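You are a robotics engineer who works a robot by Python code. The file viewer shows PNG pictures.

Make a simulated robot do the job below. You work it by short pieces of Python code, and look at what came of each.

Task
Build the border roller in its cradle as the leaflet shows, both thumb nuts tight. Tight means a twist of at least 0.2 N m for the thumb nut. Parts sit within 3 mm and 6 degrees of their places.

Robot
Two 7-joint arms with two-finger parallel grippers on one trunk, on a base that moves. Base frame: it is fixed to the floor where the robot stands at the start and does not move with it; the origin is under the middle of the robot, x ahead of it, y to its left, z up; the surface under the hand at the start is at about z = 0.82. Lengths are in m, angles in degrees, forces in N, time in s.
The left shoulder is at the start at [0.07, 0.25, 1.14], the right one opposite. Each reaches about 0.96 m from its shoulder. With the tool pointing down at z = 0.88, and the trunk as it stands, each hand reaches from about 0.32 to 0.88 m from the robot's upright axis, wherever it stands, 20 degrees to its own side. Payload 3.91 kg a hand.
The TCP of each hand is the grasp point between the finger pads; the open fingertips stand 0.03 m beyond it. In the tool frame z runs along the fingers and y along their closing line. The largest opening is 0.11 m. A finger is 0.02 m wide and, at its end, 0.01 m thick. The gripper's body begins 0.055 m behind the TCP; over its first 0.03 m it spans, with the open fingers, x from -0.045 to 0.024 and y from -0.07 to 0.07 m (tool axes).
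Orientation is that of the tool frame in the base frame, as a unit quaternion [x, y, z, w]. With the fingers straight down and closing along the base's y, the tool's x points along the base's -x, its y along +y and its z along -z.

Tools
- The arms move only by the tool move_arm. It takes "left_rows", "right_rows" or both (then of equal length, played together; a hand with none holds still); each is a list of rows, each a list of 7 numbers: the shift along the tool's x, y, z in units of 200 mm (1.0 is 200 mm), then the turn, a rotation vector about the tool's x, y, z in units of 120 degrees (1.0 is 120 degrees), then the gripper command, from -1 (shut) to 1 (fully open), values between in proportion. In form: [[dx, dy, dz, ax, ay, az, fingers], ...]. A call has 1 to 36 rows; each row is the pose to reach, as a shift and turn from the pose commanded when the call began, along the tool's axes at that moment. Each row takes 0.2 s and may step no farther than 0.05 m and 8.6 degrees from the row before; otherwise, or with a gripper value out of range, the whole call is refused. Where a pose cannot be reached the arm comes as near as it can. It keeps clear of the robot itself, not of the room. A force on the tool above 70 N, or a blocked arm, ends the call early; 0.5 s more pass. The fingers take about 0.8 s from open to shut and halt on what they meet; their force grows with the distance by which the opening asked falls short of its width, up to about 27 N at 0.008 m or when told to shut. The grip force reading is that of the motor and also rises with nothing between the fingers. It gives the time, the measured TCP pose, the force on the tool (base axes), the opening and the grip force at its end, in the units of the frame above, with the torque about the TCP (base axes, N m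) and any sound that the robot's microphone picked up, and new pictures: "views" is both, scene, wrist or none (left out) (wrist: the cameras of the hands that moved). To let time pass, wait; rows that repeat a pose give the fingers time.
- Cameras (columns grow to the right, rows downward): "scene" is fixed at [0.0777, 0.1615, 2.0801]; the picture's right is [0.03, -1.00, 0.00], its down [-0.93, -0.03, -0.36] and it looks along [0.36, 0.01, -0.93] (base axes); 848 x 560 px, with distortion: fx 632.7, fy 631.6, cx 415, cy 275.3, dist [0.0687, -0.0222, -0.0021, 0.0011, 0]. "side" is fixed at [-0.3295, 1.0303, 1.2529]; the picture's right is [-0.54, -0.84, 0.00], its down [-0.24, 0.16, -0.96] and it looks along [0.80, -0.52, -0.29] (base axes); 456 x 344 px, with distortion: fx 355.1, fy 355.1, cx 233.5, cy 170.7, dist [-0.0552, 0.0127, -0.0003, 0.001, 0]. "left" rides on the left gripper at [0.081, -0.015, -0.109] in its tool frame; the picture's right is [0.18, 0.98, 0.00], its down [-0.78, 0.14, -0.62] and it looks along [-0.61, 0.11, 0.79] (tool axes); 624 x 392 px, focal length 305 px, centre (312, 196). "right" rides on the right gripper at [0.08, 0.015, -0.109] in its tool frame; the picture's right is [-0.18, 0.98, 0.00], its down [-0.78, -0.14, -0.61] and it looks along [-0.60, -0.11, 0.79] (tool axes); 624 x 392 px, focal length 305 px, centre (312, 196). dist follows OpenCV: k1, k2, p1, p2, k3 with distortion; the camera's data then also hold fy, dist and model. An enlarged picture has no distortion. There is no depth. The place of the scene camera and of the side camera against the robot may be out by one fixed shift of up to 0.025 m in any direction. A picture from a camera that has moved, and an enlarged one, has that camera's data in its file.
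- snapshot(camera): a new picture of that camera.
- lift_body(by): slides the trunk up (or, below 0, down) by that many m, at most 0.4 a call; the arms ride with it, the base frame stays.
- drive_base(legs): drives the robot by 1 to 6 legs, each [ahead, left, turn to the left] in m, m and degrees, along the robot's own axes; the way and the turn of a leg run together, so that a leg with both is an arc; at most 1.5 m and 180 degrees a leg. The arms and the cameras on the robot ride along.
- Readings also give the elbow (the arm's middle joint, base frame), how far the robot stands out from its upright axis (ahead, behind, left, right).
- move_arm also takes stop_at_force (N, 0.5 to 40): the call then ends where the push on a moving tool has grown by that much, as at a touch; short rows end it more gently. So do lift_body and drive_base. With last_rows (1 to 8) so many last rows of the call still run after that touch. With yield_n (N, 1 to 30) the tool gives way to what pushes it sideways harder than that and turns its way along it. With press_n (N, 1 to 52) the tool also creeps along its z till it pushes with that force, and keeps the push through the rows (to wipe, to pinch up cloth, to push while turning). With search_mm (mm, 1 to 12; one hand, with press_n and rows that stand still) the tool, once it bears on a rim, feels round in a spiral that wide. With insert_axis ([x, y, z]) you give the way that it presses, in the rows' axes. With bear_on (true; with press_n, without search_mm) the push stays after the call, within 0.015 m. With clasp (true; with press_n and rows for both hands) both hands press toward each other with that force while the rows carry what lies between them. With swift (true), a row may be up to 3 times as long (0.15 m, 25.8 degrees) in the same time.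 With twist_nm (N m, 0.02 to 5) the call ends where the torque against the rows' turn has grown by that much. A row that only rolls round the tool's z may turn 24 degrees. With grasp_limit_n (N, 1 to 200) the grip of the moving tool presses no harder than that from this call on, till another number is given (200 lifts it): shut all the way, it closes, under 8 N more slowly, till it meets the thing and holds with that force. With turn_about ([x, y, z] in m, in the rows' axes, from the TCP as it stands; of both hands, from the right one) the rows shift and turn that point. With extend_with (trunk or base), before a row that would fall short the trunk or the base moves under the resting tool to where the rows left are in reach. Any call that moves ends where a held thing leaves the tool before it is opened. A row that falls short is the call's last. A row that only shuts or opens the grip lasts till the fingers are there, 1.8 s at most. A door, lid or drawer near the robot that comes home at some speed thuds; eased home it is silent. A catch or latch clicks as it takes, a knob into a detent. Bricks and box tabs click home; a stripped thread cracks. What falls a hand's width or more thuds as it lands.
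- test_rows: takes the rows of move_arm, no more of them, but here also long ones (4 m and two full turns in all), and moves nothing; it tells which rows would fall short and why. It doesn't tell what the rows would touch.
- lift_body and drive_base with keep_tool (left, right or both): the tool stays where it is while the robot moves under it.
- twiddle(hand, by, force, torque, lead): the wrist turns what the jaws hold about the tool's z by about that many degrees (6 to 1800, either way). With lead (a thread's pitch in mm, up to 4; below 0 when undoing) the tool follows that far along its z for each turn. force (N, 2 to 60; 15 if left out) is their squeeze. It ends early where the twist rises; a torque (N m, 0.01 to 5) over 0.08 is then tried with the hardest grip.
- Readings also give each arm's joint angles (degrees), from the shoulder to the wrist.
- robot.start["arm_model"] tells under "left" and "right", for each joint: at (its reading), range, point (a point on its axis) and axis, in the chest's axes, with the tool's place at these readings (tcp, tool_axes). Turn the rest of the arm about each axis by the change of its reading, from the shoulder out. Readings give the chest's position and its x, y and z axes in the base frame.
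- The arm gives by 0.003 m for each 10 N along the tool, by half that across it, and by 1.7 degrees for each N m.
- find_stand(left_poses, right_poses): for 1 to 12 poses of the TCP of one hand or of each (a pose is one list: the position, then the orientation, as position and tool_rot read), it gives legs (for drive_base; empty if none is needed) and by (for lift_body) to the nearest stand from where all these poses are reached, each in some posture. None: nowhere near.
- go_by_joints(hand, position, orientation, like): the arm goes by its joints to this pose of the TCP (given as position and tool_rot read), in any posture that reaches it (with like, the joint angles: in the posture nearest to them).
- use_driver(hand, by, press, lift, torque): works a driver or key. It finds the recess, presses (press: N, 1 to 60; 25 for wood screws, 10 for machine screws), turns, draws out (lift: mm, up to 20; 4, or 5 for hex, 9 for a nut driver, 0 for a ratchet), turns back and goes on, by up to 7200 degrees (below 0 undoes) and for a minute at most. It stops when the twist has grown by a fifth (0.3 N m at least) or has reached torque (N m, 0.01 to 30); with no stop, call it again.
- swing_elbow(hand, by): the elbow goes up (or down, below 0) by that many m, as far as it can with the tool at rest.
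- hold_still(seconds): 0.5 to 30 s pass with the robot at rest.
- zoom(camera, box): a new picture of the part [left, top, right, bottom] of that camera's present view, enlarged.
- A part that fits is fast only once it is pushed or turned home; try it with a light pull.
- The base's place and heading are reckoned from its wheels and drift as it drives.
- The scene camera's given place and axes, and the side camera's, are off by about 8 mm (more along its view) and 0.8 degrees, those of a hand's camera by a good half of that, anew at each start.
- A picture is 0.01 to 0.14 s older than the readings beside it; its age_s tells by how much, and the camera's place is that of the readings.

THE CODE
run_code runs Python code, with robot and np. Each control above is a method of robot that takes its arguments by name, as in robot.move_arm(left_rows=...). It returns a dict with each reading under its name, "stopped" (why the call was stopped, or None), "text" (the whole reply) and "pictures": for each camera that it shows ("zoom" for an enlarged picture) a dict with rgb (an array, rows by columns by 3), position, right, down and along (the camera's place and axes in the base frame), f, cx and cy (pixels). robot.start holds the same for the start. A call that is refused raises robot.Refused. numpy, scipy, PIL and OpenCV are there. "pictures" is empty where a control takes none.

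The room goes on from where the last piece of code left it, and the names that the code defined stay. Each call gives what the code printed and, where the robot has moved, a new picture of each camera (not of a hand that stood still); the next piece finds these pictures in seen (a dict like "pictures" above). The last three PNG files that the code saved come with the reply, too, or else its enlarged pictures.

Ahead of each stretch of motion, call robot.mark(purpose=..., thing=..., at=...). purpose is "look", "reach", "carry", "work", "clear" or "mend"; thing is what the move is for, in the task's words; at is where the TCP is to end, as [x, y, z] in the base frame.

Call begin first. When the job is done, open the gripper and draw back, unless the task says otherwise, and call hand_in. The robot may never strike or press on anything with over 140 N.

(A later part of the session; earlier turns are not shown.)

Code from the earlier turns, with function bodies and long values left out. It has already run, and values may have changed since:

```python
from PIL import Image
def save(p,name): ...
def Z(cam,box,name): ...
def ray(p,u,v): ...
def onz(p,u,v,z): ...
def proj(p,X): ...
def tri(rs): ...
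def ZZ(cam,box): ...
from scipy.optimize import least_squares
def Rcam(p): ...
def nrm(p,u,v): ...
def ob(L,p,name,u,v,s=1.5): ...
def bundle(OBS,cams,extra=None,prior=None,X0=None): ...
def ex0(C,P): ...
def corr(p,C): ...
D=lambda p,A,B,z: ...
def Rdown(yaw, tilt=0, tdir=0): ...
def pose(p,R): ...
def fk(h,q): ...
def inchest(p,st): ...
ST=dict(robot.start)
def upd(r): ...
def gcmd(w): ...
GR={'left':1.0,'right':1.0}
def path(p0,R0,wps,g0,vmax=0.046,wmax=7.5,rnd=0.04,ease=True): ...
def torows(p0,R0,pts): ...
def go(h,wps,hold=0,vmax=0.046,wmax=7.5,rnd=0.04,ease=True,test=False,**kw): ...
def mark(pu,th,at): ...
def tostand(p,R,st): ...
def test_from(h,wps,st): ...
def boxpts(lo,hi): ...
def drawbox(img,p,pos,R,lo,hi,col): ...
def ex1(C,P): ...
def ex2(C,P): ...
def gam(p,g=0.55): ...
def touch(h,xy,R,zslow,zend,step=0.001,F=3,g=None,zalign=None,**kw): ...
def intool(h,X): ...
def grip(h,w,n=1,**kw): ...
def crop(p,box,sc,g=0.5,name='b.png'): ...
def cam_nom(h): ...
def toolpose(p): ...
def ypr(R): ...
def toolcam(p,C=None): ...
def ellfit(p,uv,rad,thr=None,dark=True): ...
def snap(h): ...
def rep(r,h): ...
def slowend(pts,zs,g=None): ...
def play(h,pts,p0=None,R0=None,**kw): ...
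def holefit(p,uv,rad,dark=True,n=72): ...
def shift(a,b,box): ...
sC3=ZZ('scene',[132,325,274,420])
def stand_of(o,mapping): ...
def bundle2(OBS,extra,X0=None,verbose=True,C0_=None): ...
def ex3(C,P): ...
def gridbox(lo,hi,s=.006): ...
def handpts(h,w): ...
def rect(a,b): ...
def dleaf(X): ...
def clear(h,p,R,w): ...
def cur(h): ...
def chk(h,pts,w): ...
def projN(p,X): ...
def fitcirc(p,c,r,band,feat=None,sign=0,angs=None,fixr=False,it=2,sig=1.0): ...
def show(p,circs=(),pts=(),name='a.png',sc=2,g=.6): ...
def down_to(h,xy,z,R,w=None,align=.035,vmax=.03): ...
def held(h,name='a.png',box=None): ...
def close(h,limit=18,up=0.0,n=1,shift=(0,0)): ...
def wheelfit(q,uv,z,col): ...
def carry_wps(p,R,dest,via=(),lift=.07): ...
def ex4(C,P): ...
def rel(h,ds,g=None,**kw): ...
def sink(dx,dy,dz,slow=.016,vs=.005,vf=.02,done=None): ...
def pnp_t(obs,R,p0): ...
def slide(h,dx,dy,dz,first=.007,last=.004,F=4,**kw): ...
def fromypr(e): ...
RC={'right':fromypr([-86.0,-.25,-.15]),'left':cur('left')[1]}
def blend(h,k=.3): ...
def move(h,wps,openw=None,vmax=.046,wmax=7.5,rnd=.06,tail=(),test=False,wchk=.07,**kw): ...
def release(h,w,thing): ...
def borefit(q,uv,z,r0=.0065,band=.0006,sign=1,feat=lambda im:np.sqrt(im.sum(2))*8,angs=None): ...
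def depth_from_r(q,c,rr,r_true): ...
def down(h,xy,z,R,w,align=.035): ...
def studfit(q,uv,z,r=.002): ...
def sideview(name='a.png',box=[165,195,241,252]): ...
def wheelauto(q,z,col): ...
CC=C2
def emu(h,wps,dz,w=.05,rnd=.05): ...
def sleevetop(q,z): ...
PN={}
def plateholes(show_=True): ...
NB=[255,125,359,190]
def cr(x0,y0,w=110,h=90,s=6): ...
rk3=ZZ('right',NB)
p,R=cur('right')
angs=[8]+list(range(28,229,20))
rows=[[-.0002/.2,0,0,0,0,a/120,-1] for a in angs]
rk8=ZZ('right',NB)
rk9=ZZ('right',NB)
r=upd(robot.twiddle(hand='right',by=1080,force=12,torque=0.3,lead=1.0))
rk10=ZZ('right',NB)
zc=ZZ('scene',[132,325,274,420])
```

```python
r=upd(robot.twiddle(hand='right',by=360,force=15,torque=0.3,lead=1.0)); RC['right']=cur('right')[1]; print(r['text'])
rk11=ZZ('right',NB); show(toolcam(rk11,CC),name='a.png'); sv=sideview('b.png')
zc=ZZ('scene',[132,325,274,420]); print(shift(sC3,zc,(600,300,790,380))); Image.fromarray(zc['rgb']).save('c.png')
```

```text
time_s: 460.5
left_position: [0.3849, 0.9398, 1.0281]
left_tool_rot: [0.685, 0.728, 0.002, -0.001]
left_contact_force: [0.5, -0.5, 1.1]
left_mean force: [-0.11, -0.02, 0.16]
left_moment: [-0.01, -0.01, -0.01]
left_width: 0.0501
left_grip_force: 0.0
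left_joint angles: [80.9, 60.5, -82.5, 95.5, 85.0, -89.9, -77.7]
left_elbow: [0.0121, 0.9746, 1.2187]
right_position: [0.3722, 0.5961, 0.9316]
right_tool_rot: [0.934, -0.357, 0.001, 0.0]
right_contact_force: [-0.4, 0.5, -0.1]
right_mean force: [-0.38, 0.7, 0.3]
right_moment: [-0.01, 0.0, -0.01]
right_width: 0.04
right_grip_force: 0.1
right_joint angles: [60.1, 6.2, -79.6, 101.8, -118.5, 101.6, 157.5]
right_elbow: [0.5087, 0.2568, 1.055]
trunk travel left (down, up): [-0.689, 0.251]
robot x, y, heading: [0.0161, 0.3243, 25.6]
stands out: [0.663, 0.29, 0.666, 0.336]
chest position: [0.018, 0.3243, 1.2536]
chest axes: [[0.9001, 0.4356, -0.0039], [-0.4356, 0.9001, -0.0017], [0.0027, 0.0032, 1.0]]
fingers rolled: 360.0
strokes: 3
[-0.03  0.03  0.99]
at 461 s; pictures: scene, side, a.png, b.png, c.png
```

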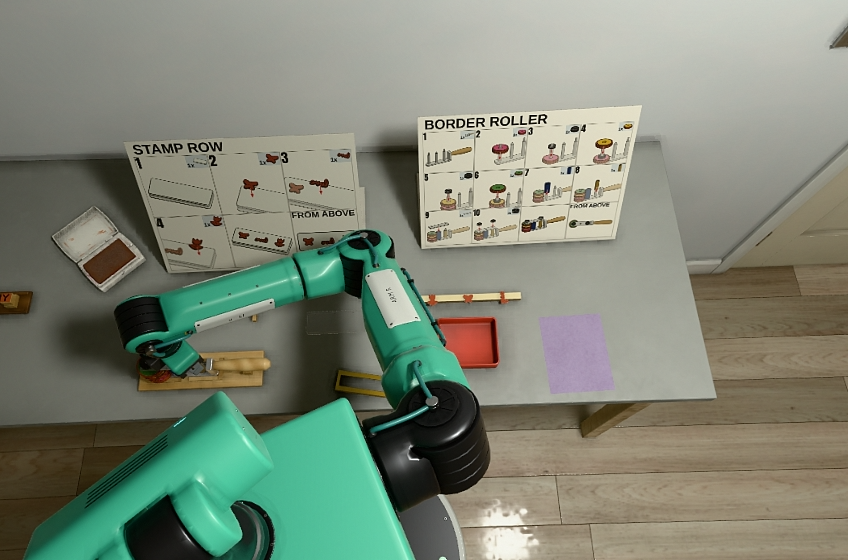

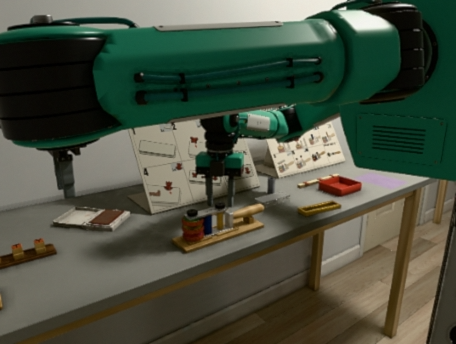

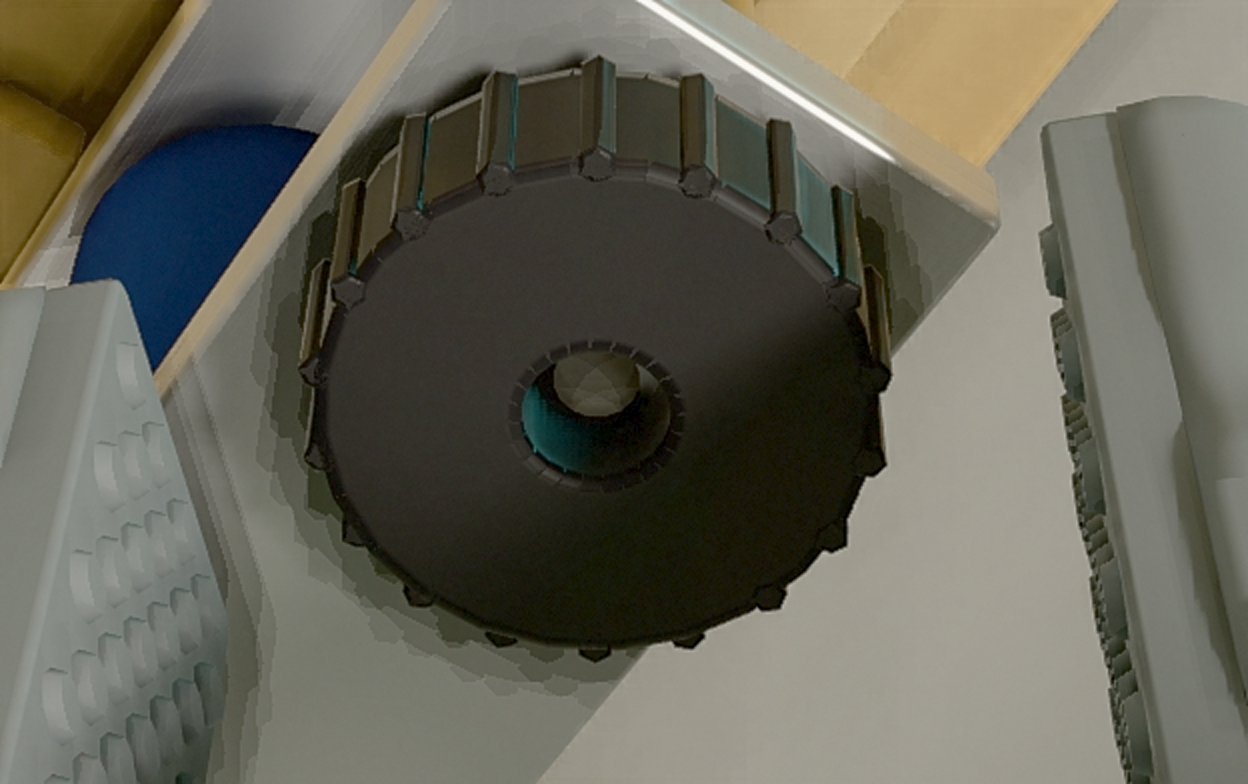

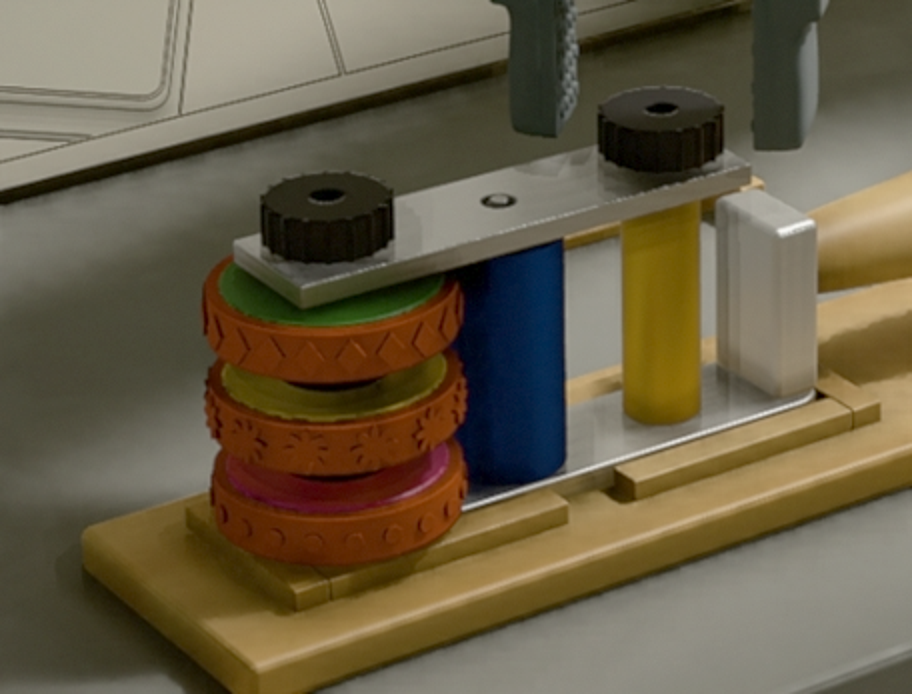

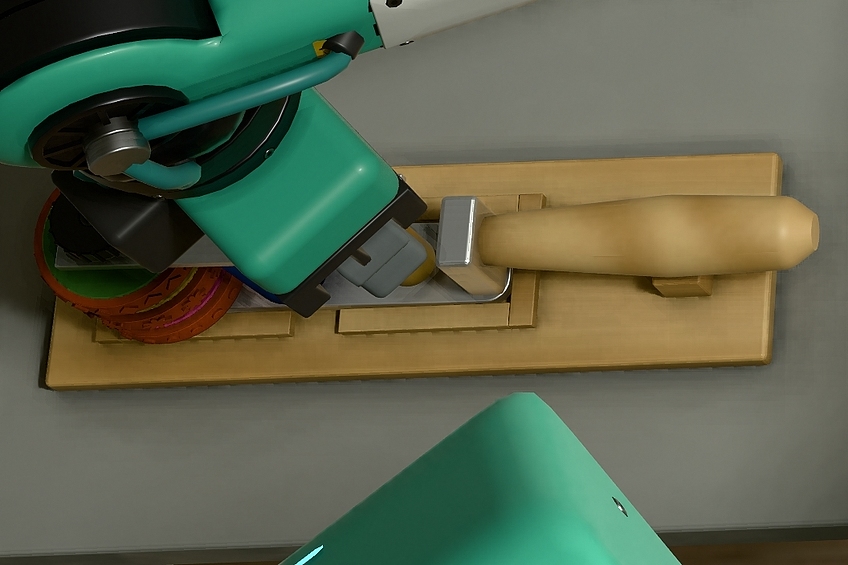

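```python
def ribfit(pic,uvs,z=None,r=None):
    q=toolcam(pic,CC)
    def f(x):
        zz=z if z is not None else x[2]; rr=r if r is not None else x[2]
        X=np.array([onz(q,u/2-.25,v/2-.25,zz) for u,v in uvs]); return (np.linalg.norm(X[:,:2]-x[:2],axis=1)-rr)*1e3
    s=least_squares(f,[0,0,.022 if z is None else .0125],x_scale=1e-3); zz=z if z is not None else s.x[2]
    X=np.array([onz(q,u/2-.25,v/2-.25,zz) for u,v in uvs])[:,:2]-s.x[:2]
    ph=np.degrees(np.angle(np.exp(18j*np.arctan2(X[:,1],X[:,0])).mean()))/18
    return s.x,np.std(s.fun),ph
ref=[(624,200),(724,223),(811,278),(871,348),(892,437),(882,520),(842,594),(771,652),(683,687),(588,695),(494,676),(411,629),(351,565),(318,483),(320,398),(357,317),(428,253),(520,209)]
x,e,ph=ribfit(rk3,ref,z=.0213); print(x,e,ph); RR=x[2]
now=[(597,165),(698,181),(783,229),(843,295),(876,378),(872,461),(834,537),(770,598),(690,636),(595,650),(501,635),(418,595),(355,532),(317,456),(313,372),(348,292),(411,224),(497,179)]
print(ribfit(rk11,now,r=RR))
prev=[(597,207),(700,216),(791,257),(856,320),(895,398),(897,483),(868,560),(811,626),(732,670),(639,688),(546,679),(459,645),(394,587),(344,513),(332,430),(358,345),(420,272),(501,227)]
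print(ribfit(rk10,prev,r=RR))
print(cur('right'),ypr(cur('right')[1]),r.get('sound'),[k for k in r if 'sound' in k or 'heard' in k])
```

```text
[ 0.0006 -0.0013  0.0127] 0.051987293019079554 -5.232864822264123
(array([-0.0002, -0.002 ,  0.0263]), np.float64(0.06434517798565814), np.float64(-8.67633842477956))
(array([-0.0015, -0.0012,  0.0247]), np.float64(0.08521298968949897), np.float64(6.891509742596281))
(array([0.372 , 0.597 , 0.9309]), Rotation.from_matrix(array([[ 0.7467, -0.6652, -0.0011],
                            [-0.6652, -0.7467, -0.0014],
                            [ 0.0001,  0.0018, -1.    ]]))) [138.3    0.06  -0.08] None []
at 461 s; pictures: none, as the robot has not moved
```

```python
p,R=cur('right'); mark('work','second thumb nut',p+np.array([0,0,-.0045]))
g=gcmd(0.036); GR['right']=g
n=6
rows=[[-.0005/.2*i/n,-.0007/.2*i/n,.0042/.2*i/n,0,0,-8*i/120,g] for i in range(1,n+1)]
r=upd(robot.move_arm(right_rows=rows,stop_at_force=5)); RC['right']=cur('right')[1]; rep(r,'right')
rk12=ZZ('right',NB); show(toolcam(rk12,CC),name='a.png'); sv=sideview('b.png')
```

```text
right t 462.2 p [0.3714 0.5968 0.9259] ypr [-173.89    0.07   -0.1 ] | read [0.371, 0.5968, 0.927] F [-0.6, 0.5, 0.5] M [0.0, -0.03, -0.01] w 0.0363 g 0.0
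   q [65.5, 6.9, -85.7, 101.4, -113.8, 95.6, 112.1] elbow [0.5259, 0.2596, 1.0872] chest [0.0181, 0.3245, 1.2536]
    ["right joints allow a turn about the tool's z of: [70.0, -290.0]"]
at 462 s; pictures: scene, right, side, a.png, b.png
```

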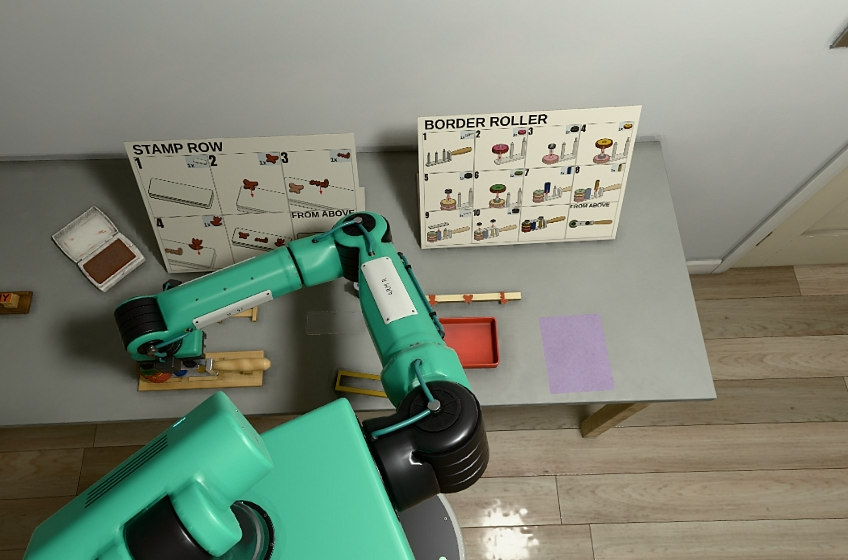

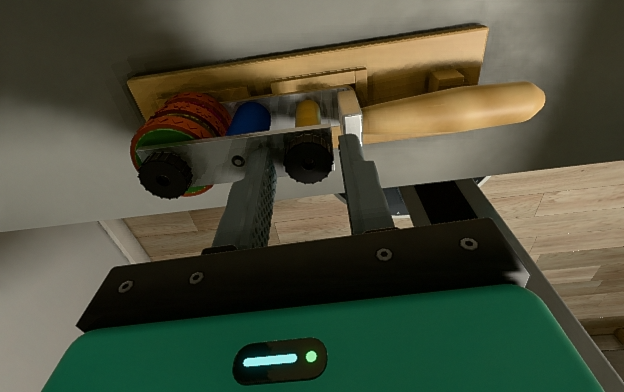

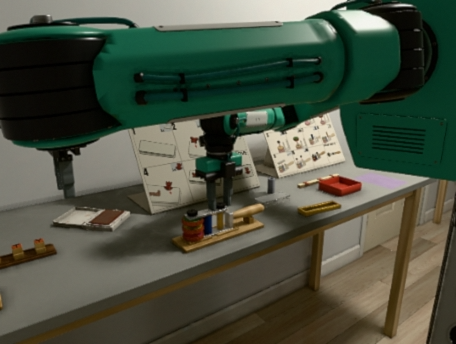

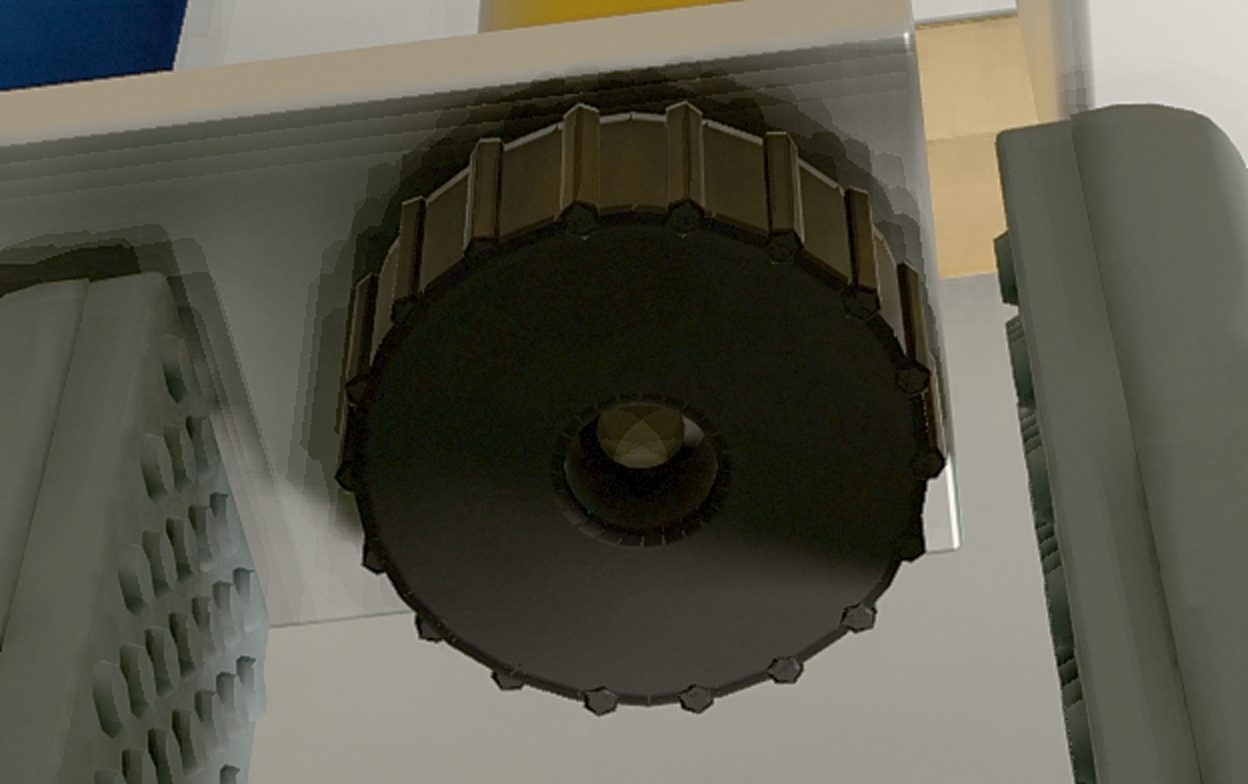

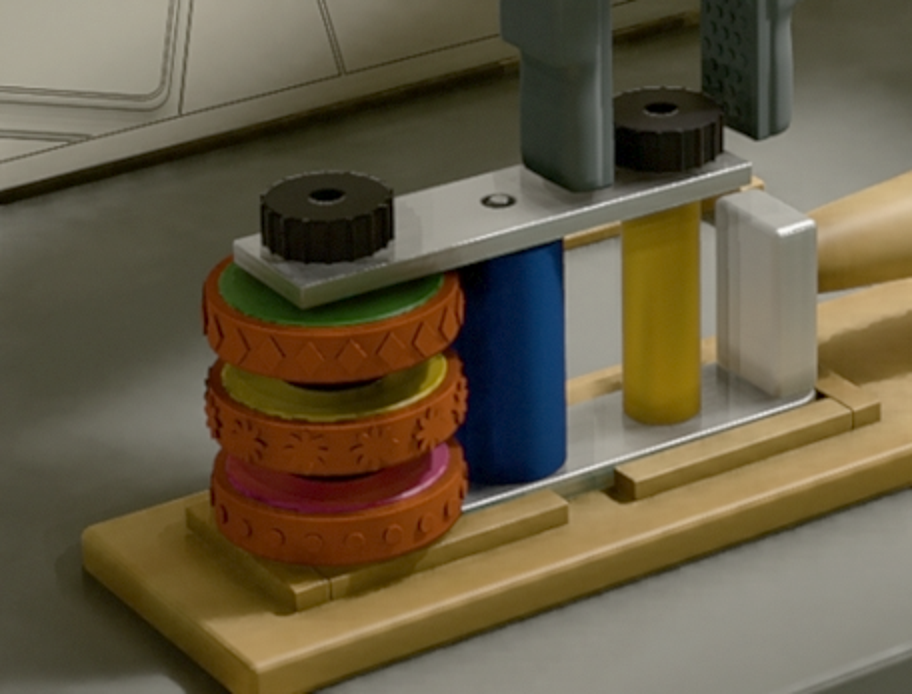

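```python
now=[(581,219),(685,217),(783,247),(862,303),(912,378),(927,463),(908,546),(859,618),(785,670),(696,698),(601,700),(509,677),(432,627),(377,556),(350,474),(360,388),(407,309),(485,250)]
print(ribfit(rk12,now,r=RR))
```

```text
(array([-0.0006, -0.    ,  0.0219]), np.float64(0.06334757940690194), np.float64(-0.7332422319590788))
at 462 s; pictures: none, as the robot has not moved
```

```python
r=close('right',200,shift=(-.0006,.0008))
M0=np.array(ST['right_moment'])
rows=[[0,0,0,0,0,1.5*i/120,-1] for i in range(1,37)]
y0=ypr(cur('right')[1])[0]
r=upd(robot.move_arm(right_rows=rows,twist_nm=0.29)); RC['right']=cur('right')[1]; rep(r,'right'); print(r['text'][-600:])
print('turned',y0-ypr(cur('right')[1])[0])
rk13=ZZ('right',NB); show(toolcam(rk13,CC),name='a.png'); sv=sideview('b.png')
zc=ZZ('scene',[132,325,274,420]); print(shift(sC3,zc,(600,300,790,380))); Image.fromarray(zc['rgb']).save('c.png')
```

```text
right t 462.9 p [0.371  0.5971 0.926 ] ypr [-173.69    0.1     0.13] | read [0.3705, 0.5975, 0.9259] F [0.4, 0.9, 0.5] M [-0.04, 0.0, 0.07] w 0.0256 g 26.8
   q [65.5, 7.1, -85.7, 101.7, -113.9, 95.5, 112.1] elbow [0.5272, 0.261, 1.087] chest [0.0182, 0.3245, 1.2536]
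    ["right joints allow a turn about the tool's z of: [70.0, -290.0]"]
right t 463.8 p [0.3713 0.5981 0.9255] ypr [-174.75    0.25    0.13] | read [0.3707, 0.5977, 0.926] F [1.1, 0.2, -0.4] M [-0.04, -0.05, -0.07] w 0.0252 g 26.7
   q [65.4, 7.0, -85.6, 101.5, -113.9, 95.7, 113.0] elbow [0.5274, 0.2552, 1.0901] chest [0.0182, 0.3243, 1.2536]
    ["right joints allow a turn about the tool's z of: [70.0, -290.0]", 'stopped in row 3 (right hand): the torque grew by the amount asked; the commanded pose is now the measured one']
4, -0.05, -0.07]
right_width: 0.0252
right_grip_force: 26.7
right_joint angles: [65.4, 7.0, -85.6, 101.5, -113.9, 95.7, 113.0]
right_elbow: [0.5274, 0.2552, 1.0901]
right joints allow a turn about the tool's z of: [70.0, -290.0]
trunk travel left (down, up): [-0.689, 0.251]
robot x, y, heading: [0.0161, 0.3243, 25.6]
stands out: [0.664, 0.29, 0.666, 0.336]
chest position: [0.0182, 0.3243, 1.2536]
chest axes: [[0.9001, 0.4356, -0.004], [-0.4356, 0.9001, -0.0016], [0.0029, 0.0032, 1.0]]
stopped in row 3 (right hand): the torque grew by the amount asked; the commanded pose is now the measured one
turned 1.0600000000000023
[-0.09  0.05  0.99]
at 464 s; pictures: scene, right, side, a.png, b.png, c.png
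```

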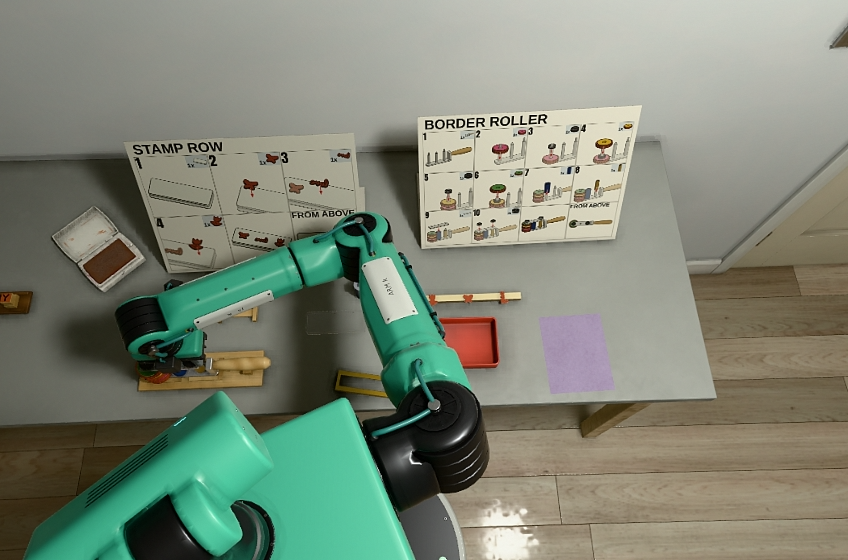

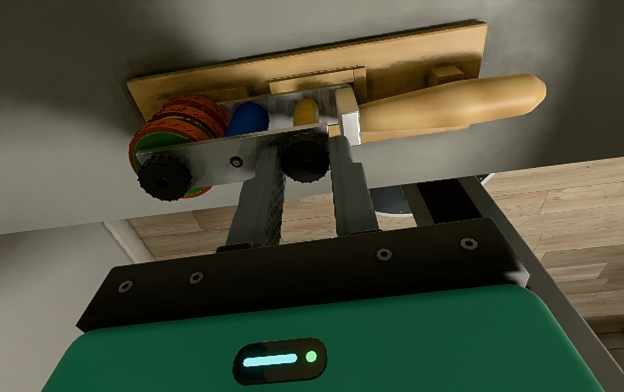

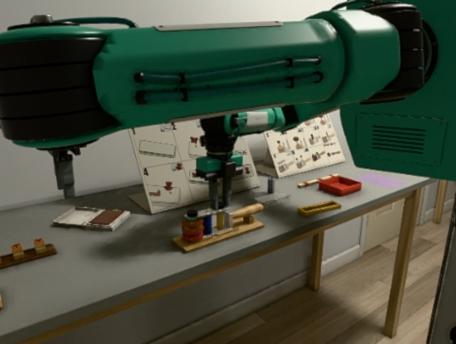

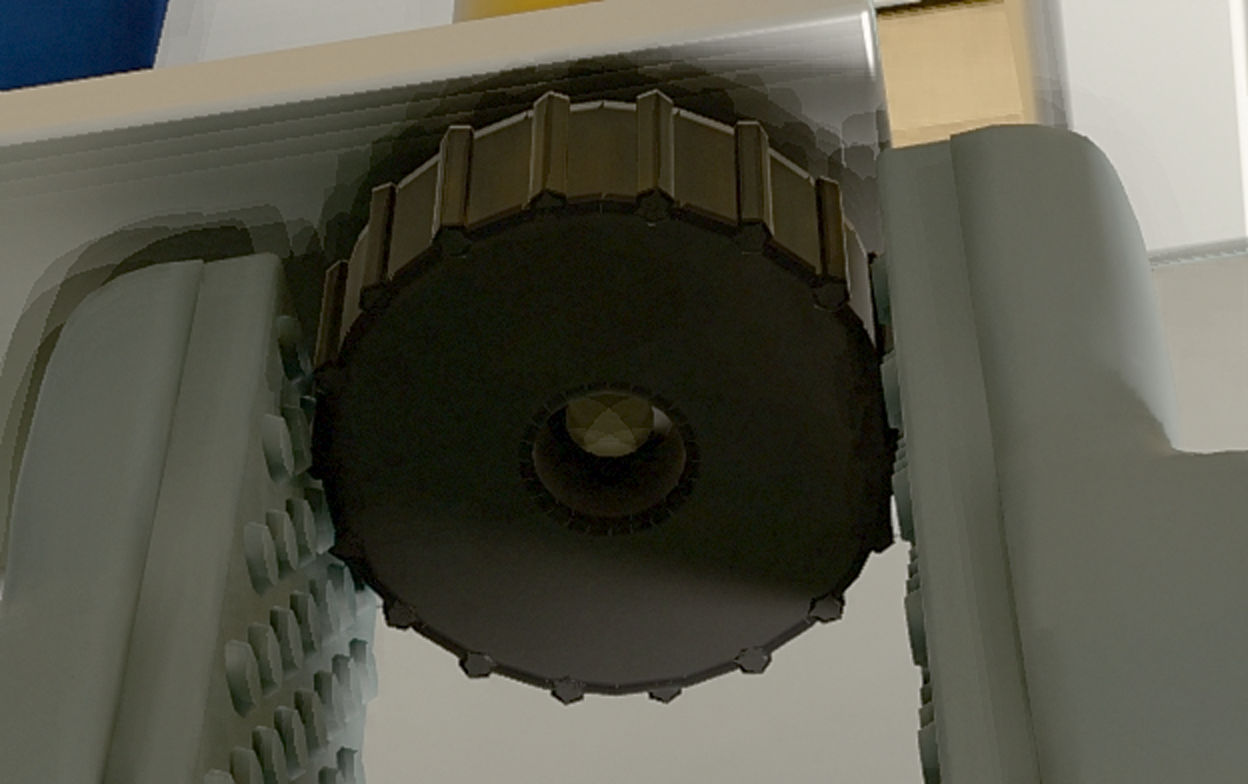

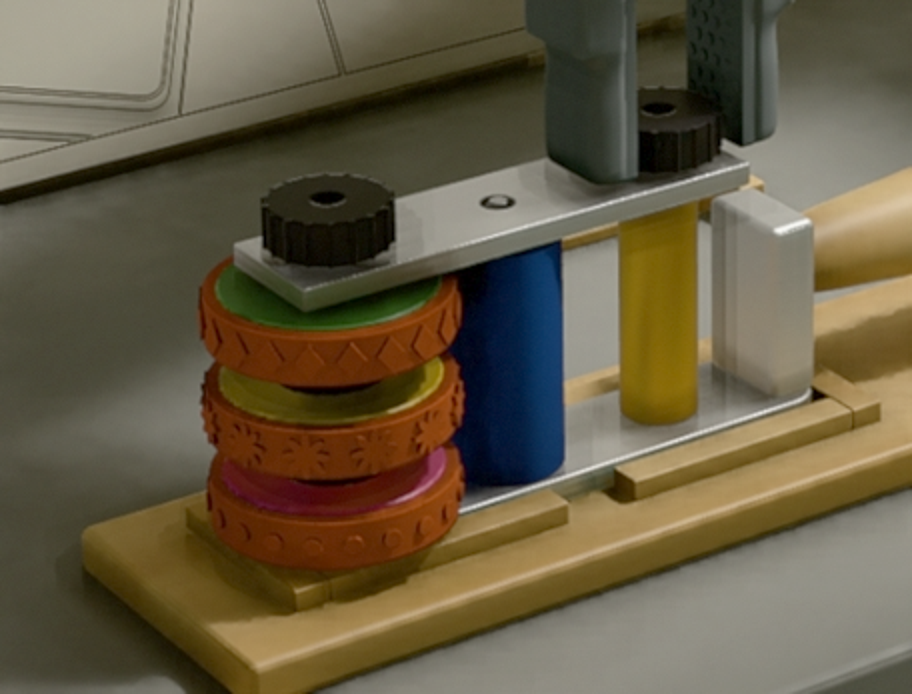

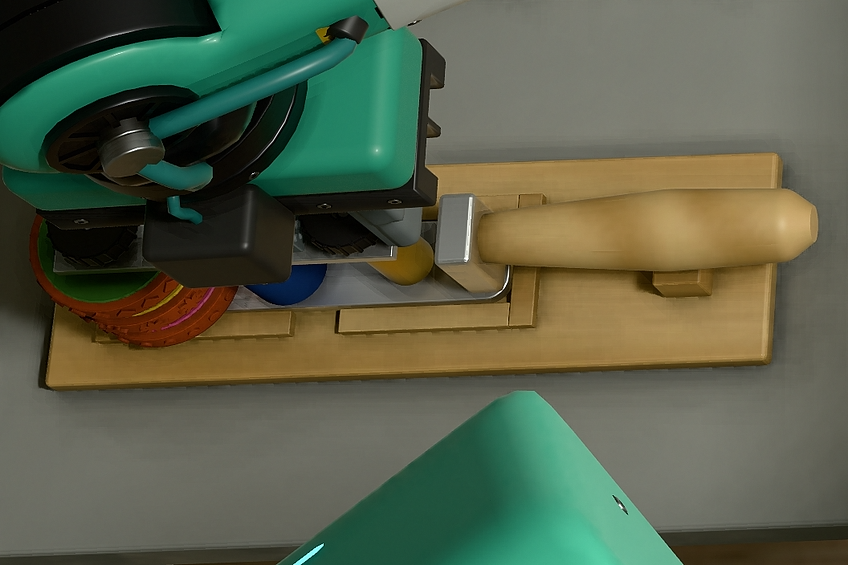

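```python
def twist(a,n=3,hold=3):
    rows=[[0,0,0,0,0,a*i/n/120,-1] for i in range(1,n+1)]+[[0,0,0,0,0,a/120,-1]]*hold
    r=upd(robot.move_arm(right_rows=rows)); print(a,'M',ST['right_moment'],'F',ST.get('right_mean force'),'yaw',ypr(cur('right')[1]),'w',ST['right_width'],r['stopped'],[l for l in r['text'].split('\n') if 'sound' in l or 'heard' in l or 'crack' in l]); return r
tot=0
for a in (1.8,0.6,0.6,0.6):
    r=twist(a,n=3 if a>1 else 1); tot+=a
    if ST['right_moment'][2]>=0.27: break
RC['right']=cur('right')[1]
rk14=ZZ('right',NB); show(toolcam(rk14,CC),name='a.png'); sv=sideview('b.png')
zc=ZZ('scene',[132,325,274,420]); print(shift(sC3,zc,(600,300,790,380))); Image.fromarray(zc['rgb']).save('c.png')
```

```text
1.8 M [0.04, -0.04, 0.16] F [0.94, -1.17, 1.35] yaw [-175.92    0.15    0.01] w 0.0252 None []
0.6 M [0.02, -0.04, 0.23] F [1.88, -1.33, -0.35] yaw [-176.42   -0.      0.08] w 0.0252 None []
0.6 M [0.02, -0.08, 0.22] F [1.8, -1.03, -0.25] yaw [-177.14   -0.09    0.02] w 0.0252 None []
0.6 M [0.02, -0.07, 0.22] F [1.69, -1.33, 0.28] yaw [-177.78   -0.23   -0.04] w 0.0252 None []
[-0.07  0.05  0.99]
at 468 s; pictures: scene, right, side, a.png, b.png, c.png
```

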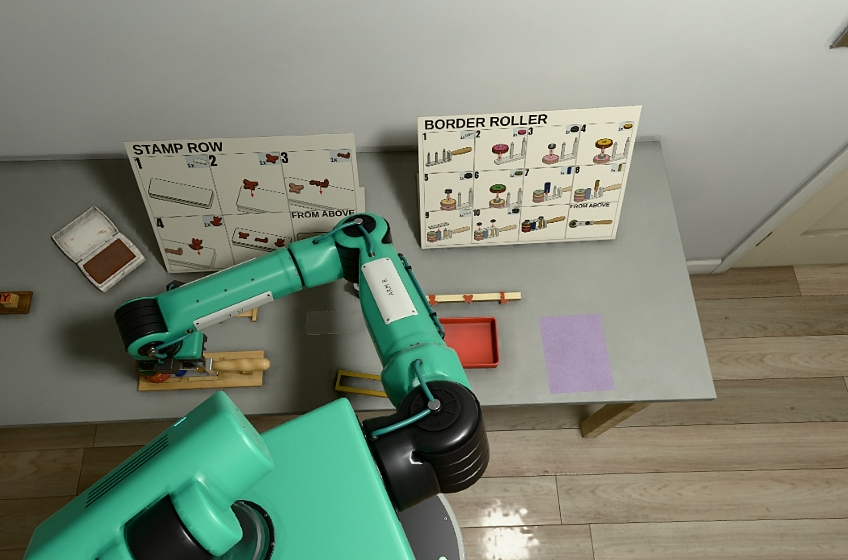

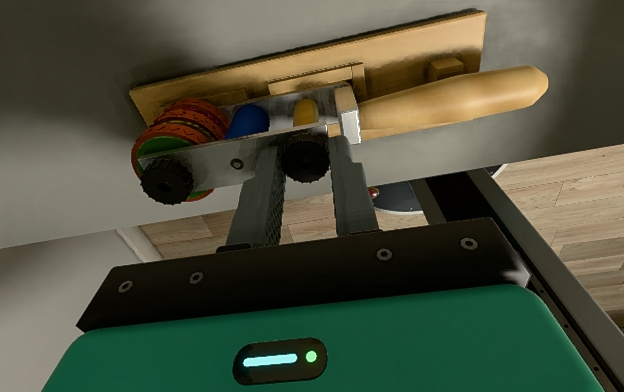

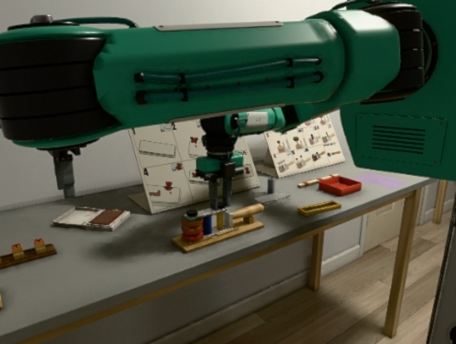

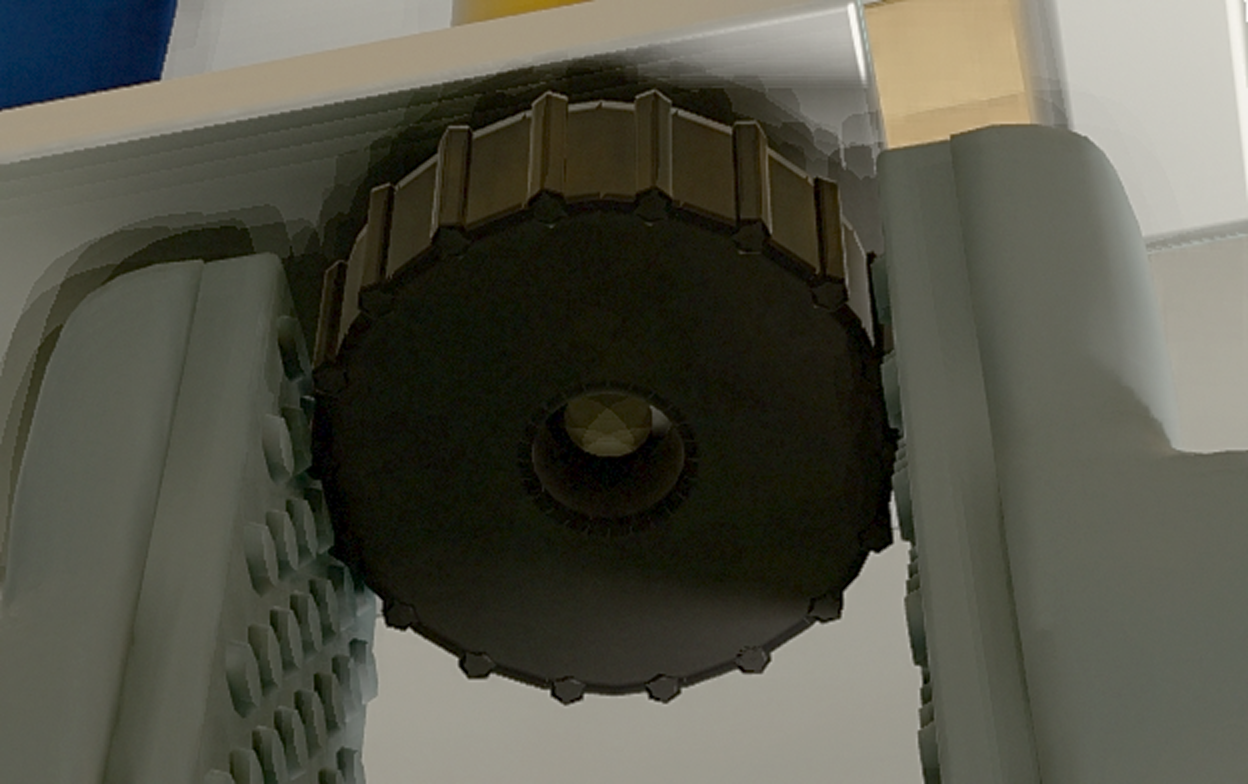

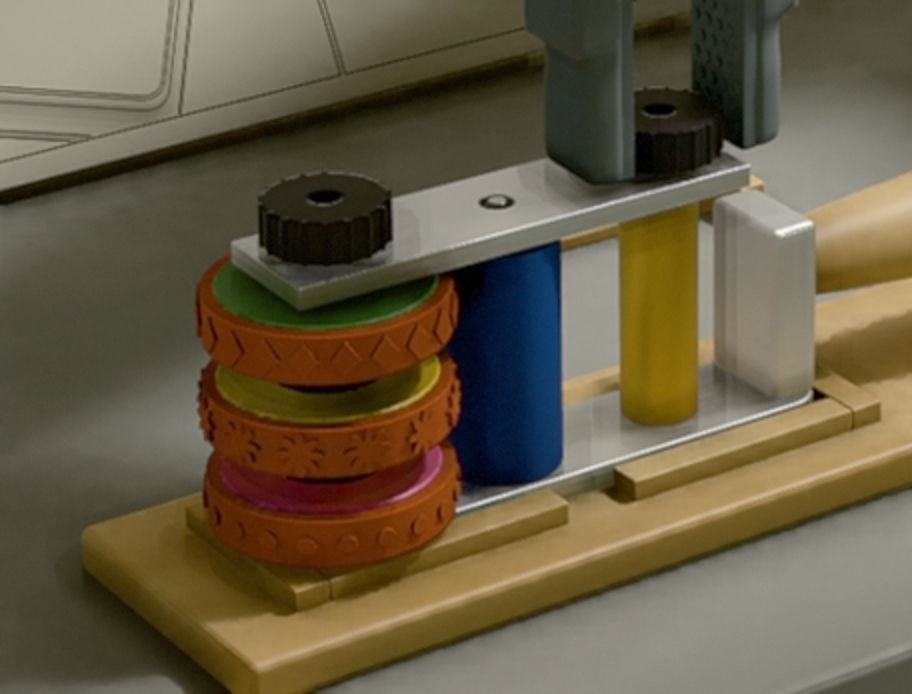

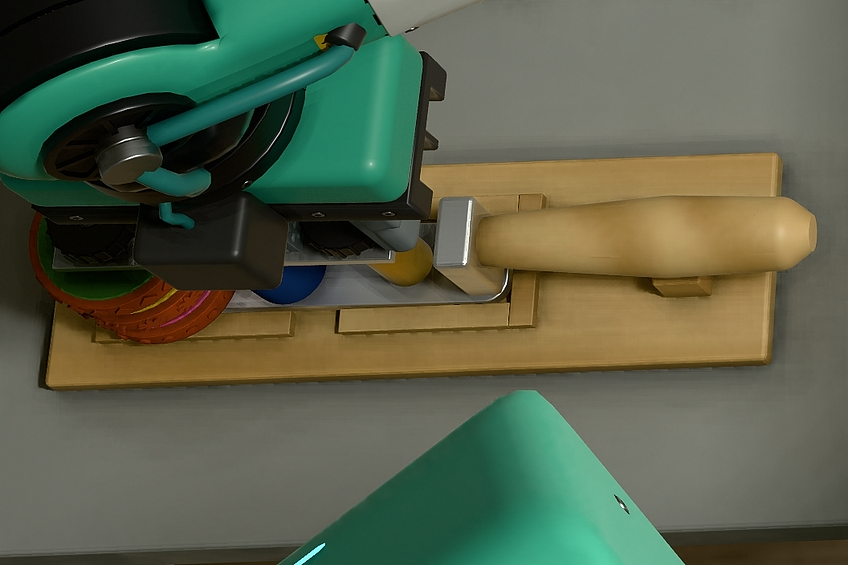

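```python
for a in (4,4,4):
    r=twist(a,n=3,hold=2); tot+=a
    if ST['right_moment'][2]>=0.285: break
RC['right']=cur('right')[1]
rk15=ZZ('right',NB); show(toolcam(rk15,CC),name='a.png'); sv=sideview('b.png')
zc=ZZ('scene',[132,325,274,420]); print(shift(sC3,zc,(600,300,790,380)),tot)
```

```text
4 M [-0.11, -0.06, 0.28] F [1.61, -1.49, 2.21] yaw [178.59  -0.04   0.04] w 0.0258 None []
4 M [0.05, -0.02, 0.29] F [-0.15, -1.39, 0.9] yaw [174.54   0.21  -0.18] w 0.026 None []
[-0.06  0.05  0.99] 11.6
at 470 s; pictures: scene, right, side, a.png, b.png
```

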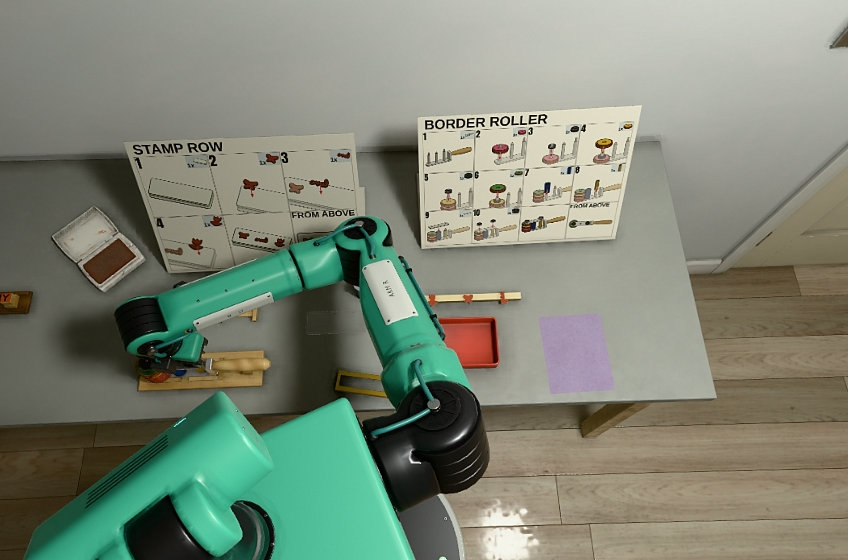

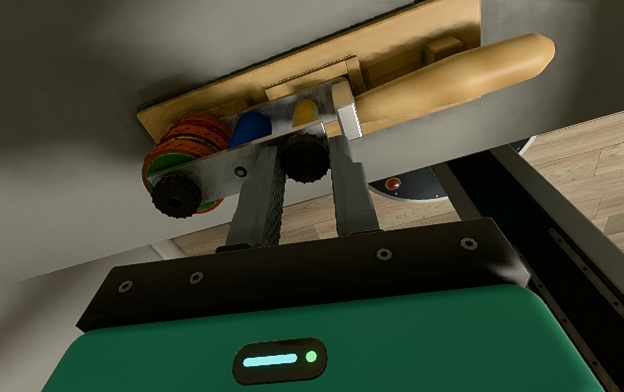

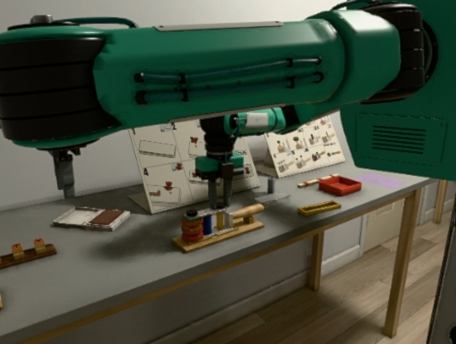

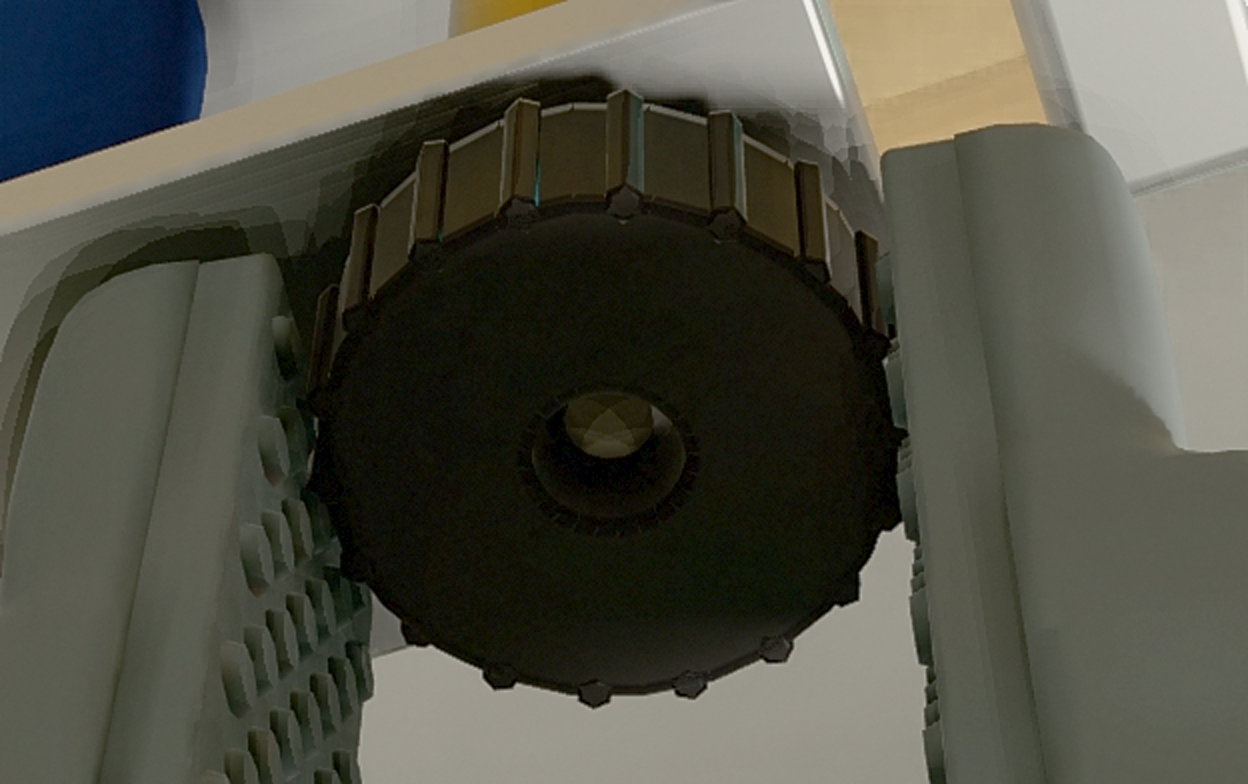

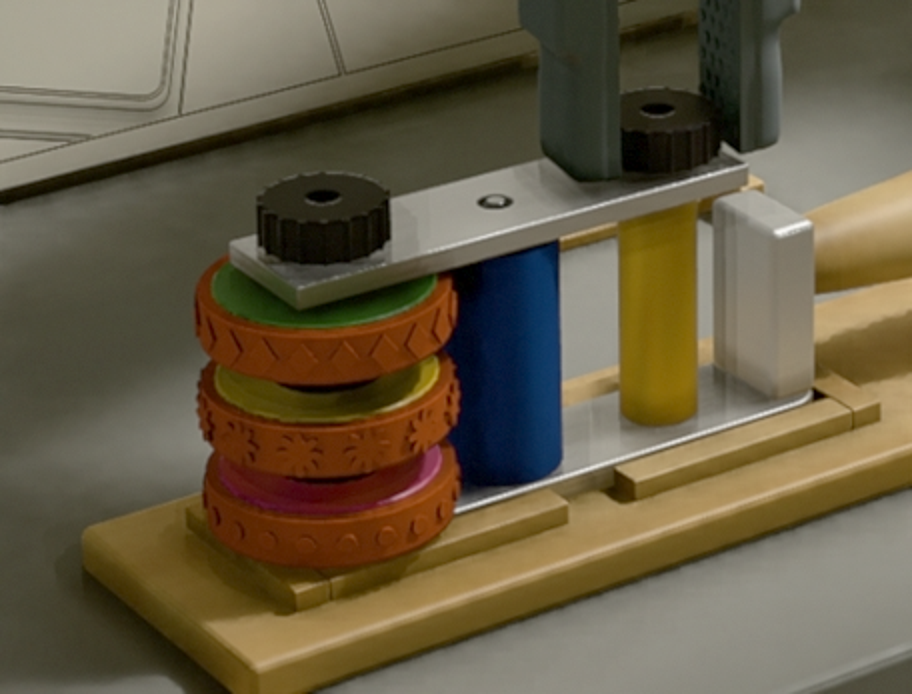

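```python
rk16=ZZ('right',[125,160,229,225]); show(toolcam(rk16,CC),name='a.png',g=.45)
p,R=cur('right'); print(p,ypr(R),R.inv().apply(PN['post1']-PN['post3']))
```

```text
[0.3718 0.5975 0.9255] [174.54   0.21  -0.18] [-0.0133 -0.0793 -0.0003]
at 470 s; pictures: a.png
```

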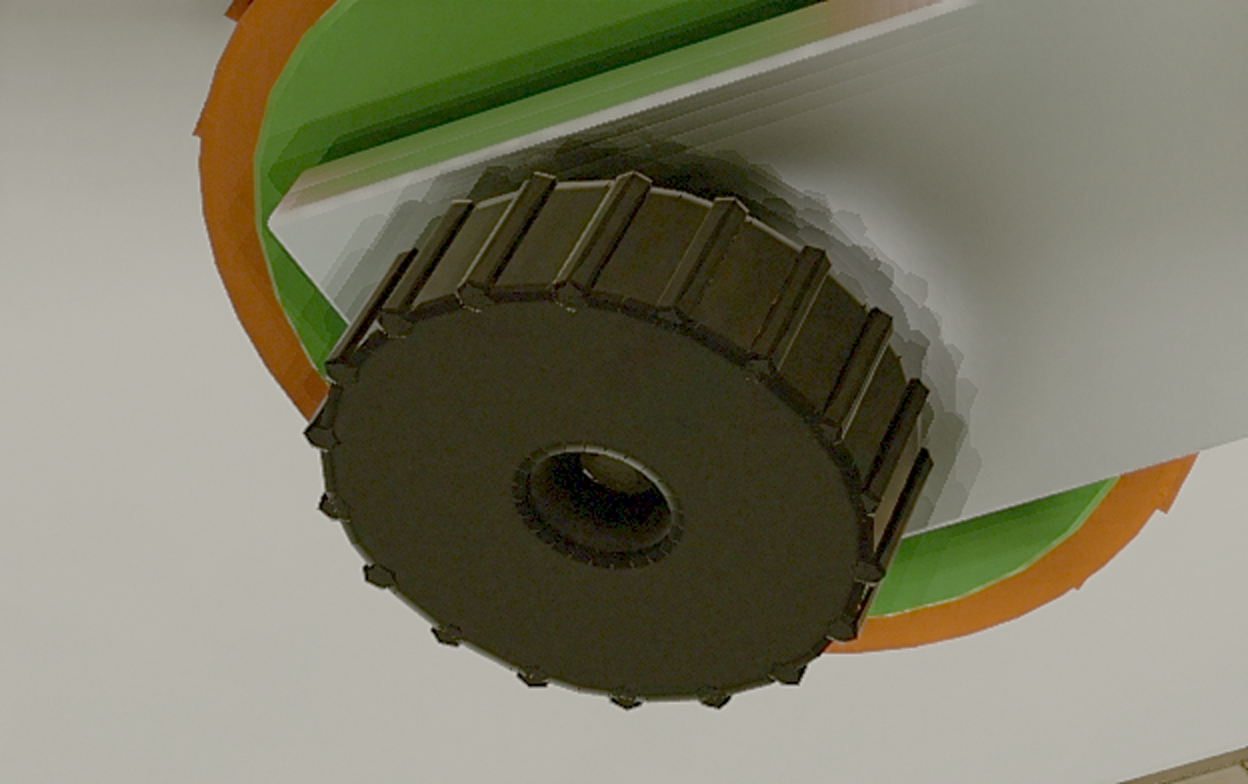

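```python
q=toolcam(rk16,CC); n1h=onz(q,598/2-.25,505/2-.25,0.0217); print(n1h)
d=R.apply(np.r_[(n1h-np.array([.0003,-.0013,0]))[:2],0]); d[2]=0; print(d)
release('right',0.038,'second thumb nut')
p,R=cur('right'); RC['right']=R; tgt=p+d+np.array([0,0,.0012])
mark('reach','first thumb nut',tgt); R1=Rdown(-177)
wp=[(p+np.array([0,0,.03]),R,None),(tgt+np.array([0,0,.029]),R1,None),(tgt+np.array([0,0,.004]),R1,None)]
pts=move('right',wp,vmax=.028,rnd=.015,tail=[tgt[2]],test=True); print(np.round([x[0] for x in pts],4))
```

```text
[-0.0116 -0.0811  0.0217]
[-0.0042  0.0805  0.    ]
open 0.0378 [0.0, 0.5, 0.0] None
8 every row is in reach leaflets [0.4573 0.1964]
[[0.372  0.5979 0.9348]
 [0.3718 0.6006 0.9506]
 [0.3707 0.6223 0.9555]
 [0.3693 0.6489 0.9556]
 [0.368  0.6736 0.9538]
 [0.3677 0.6784 0.94  ]
 [0.3677 0.6784 0.9307]
 [0.3677 0.6784 0.9267]]
at 471 s; pictures: scene, right, side
```

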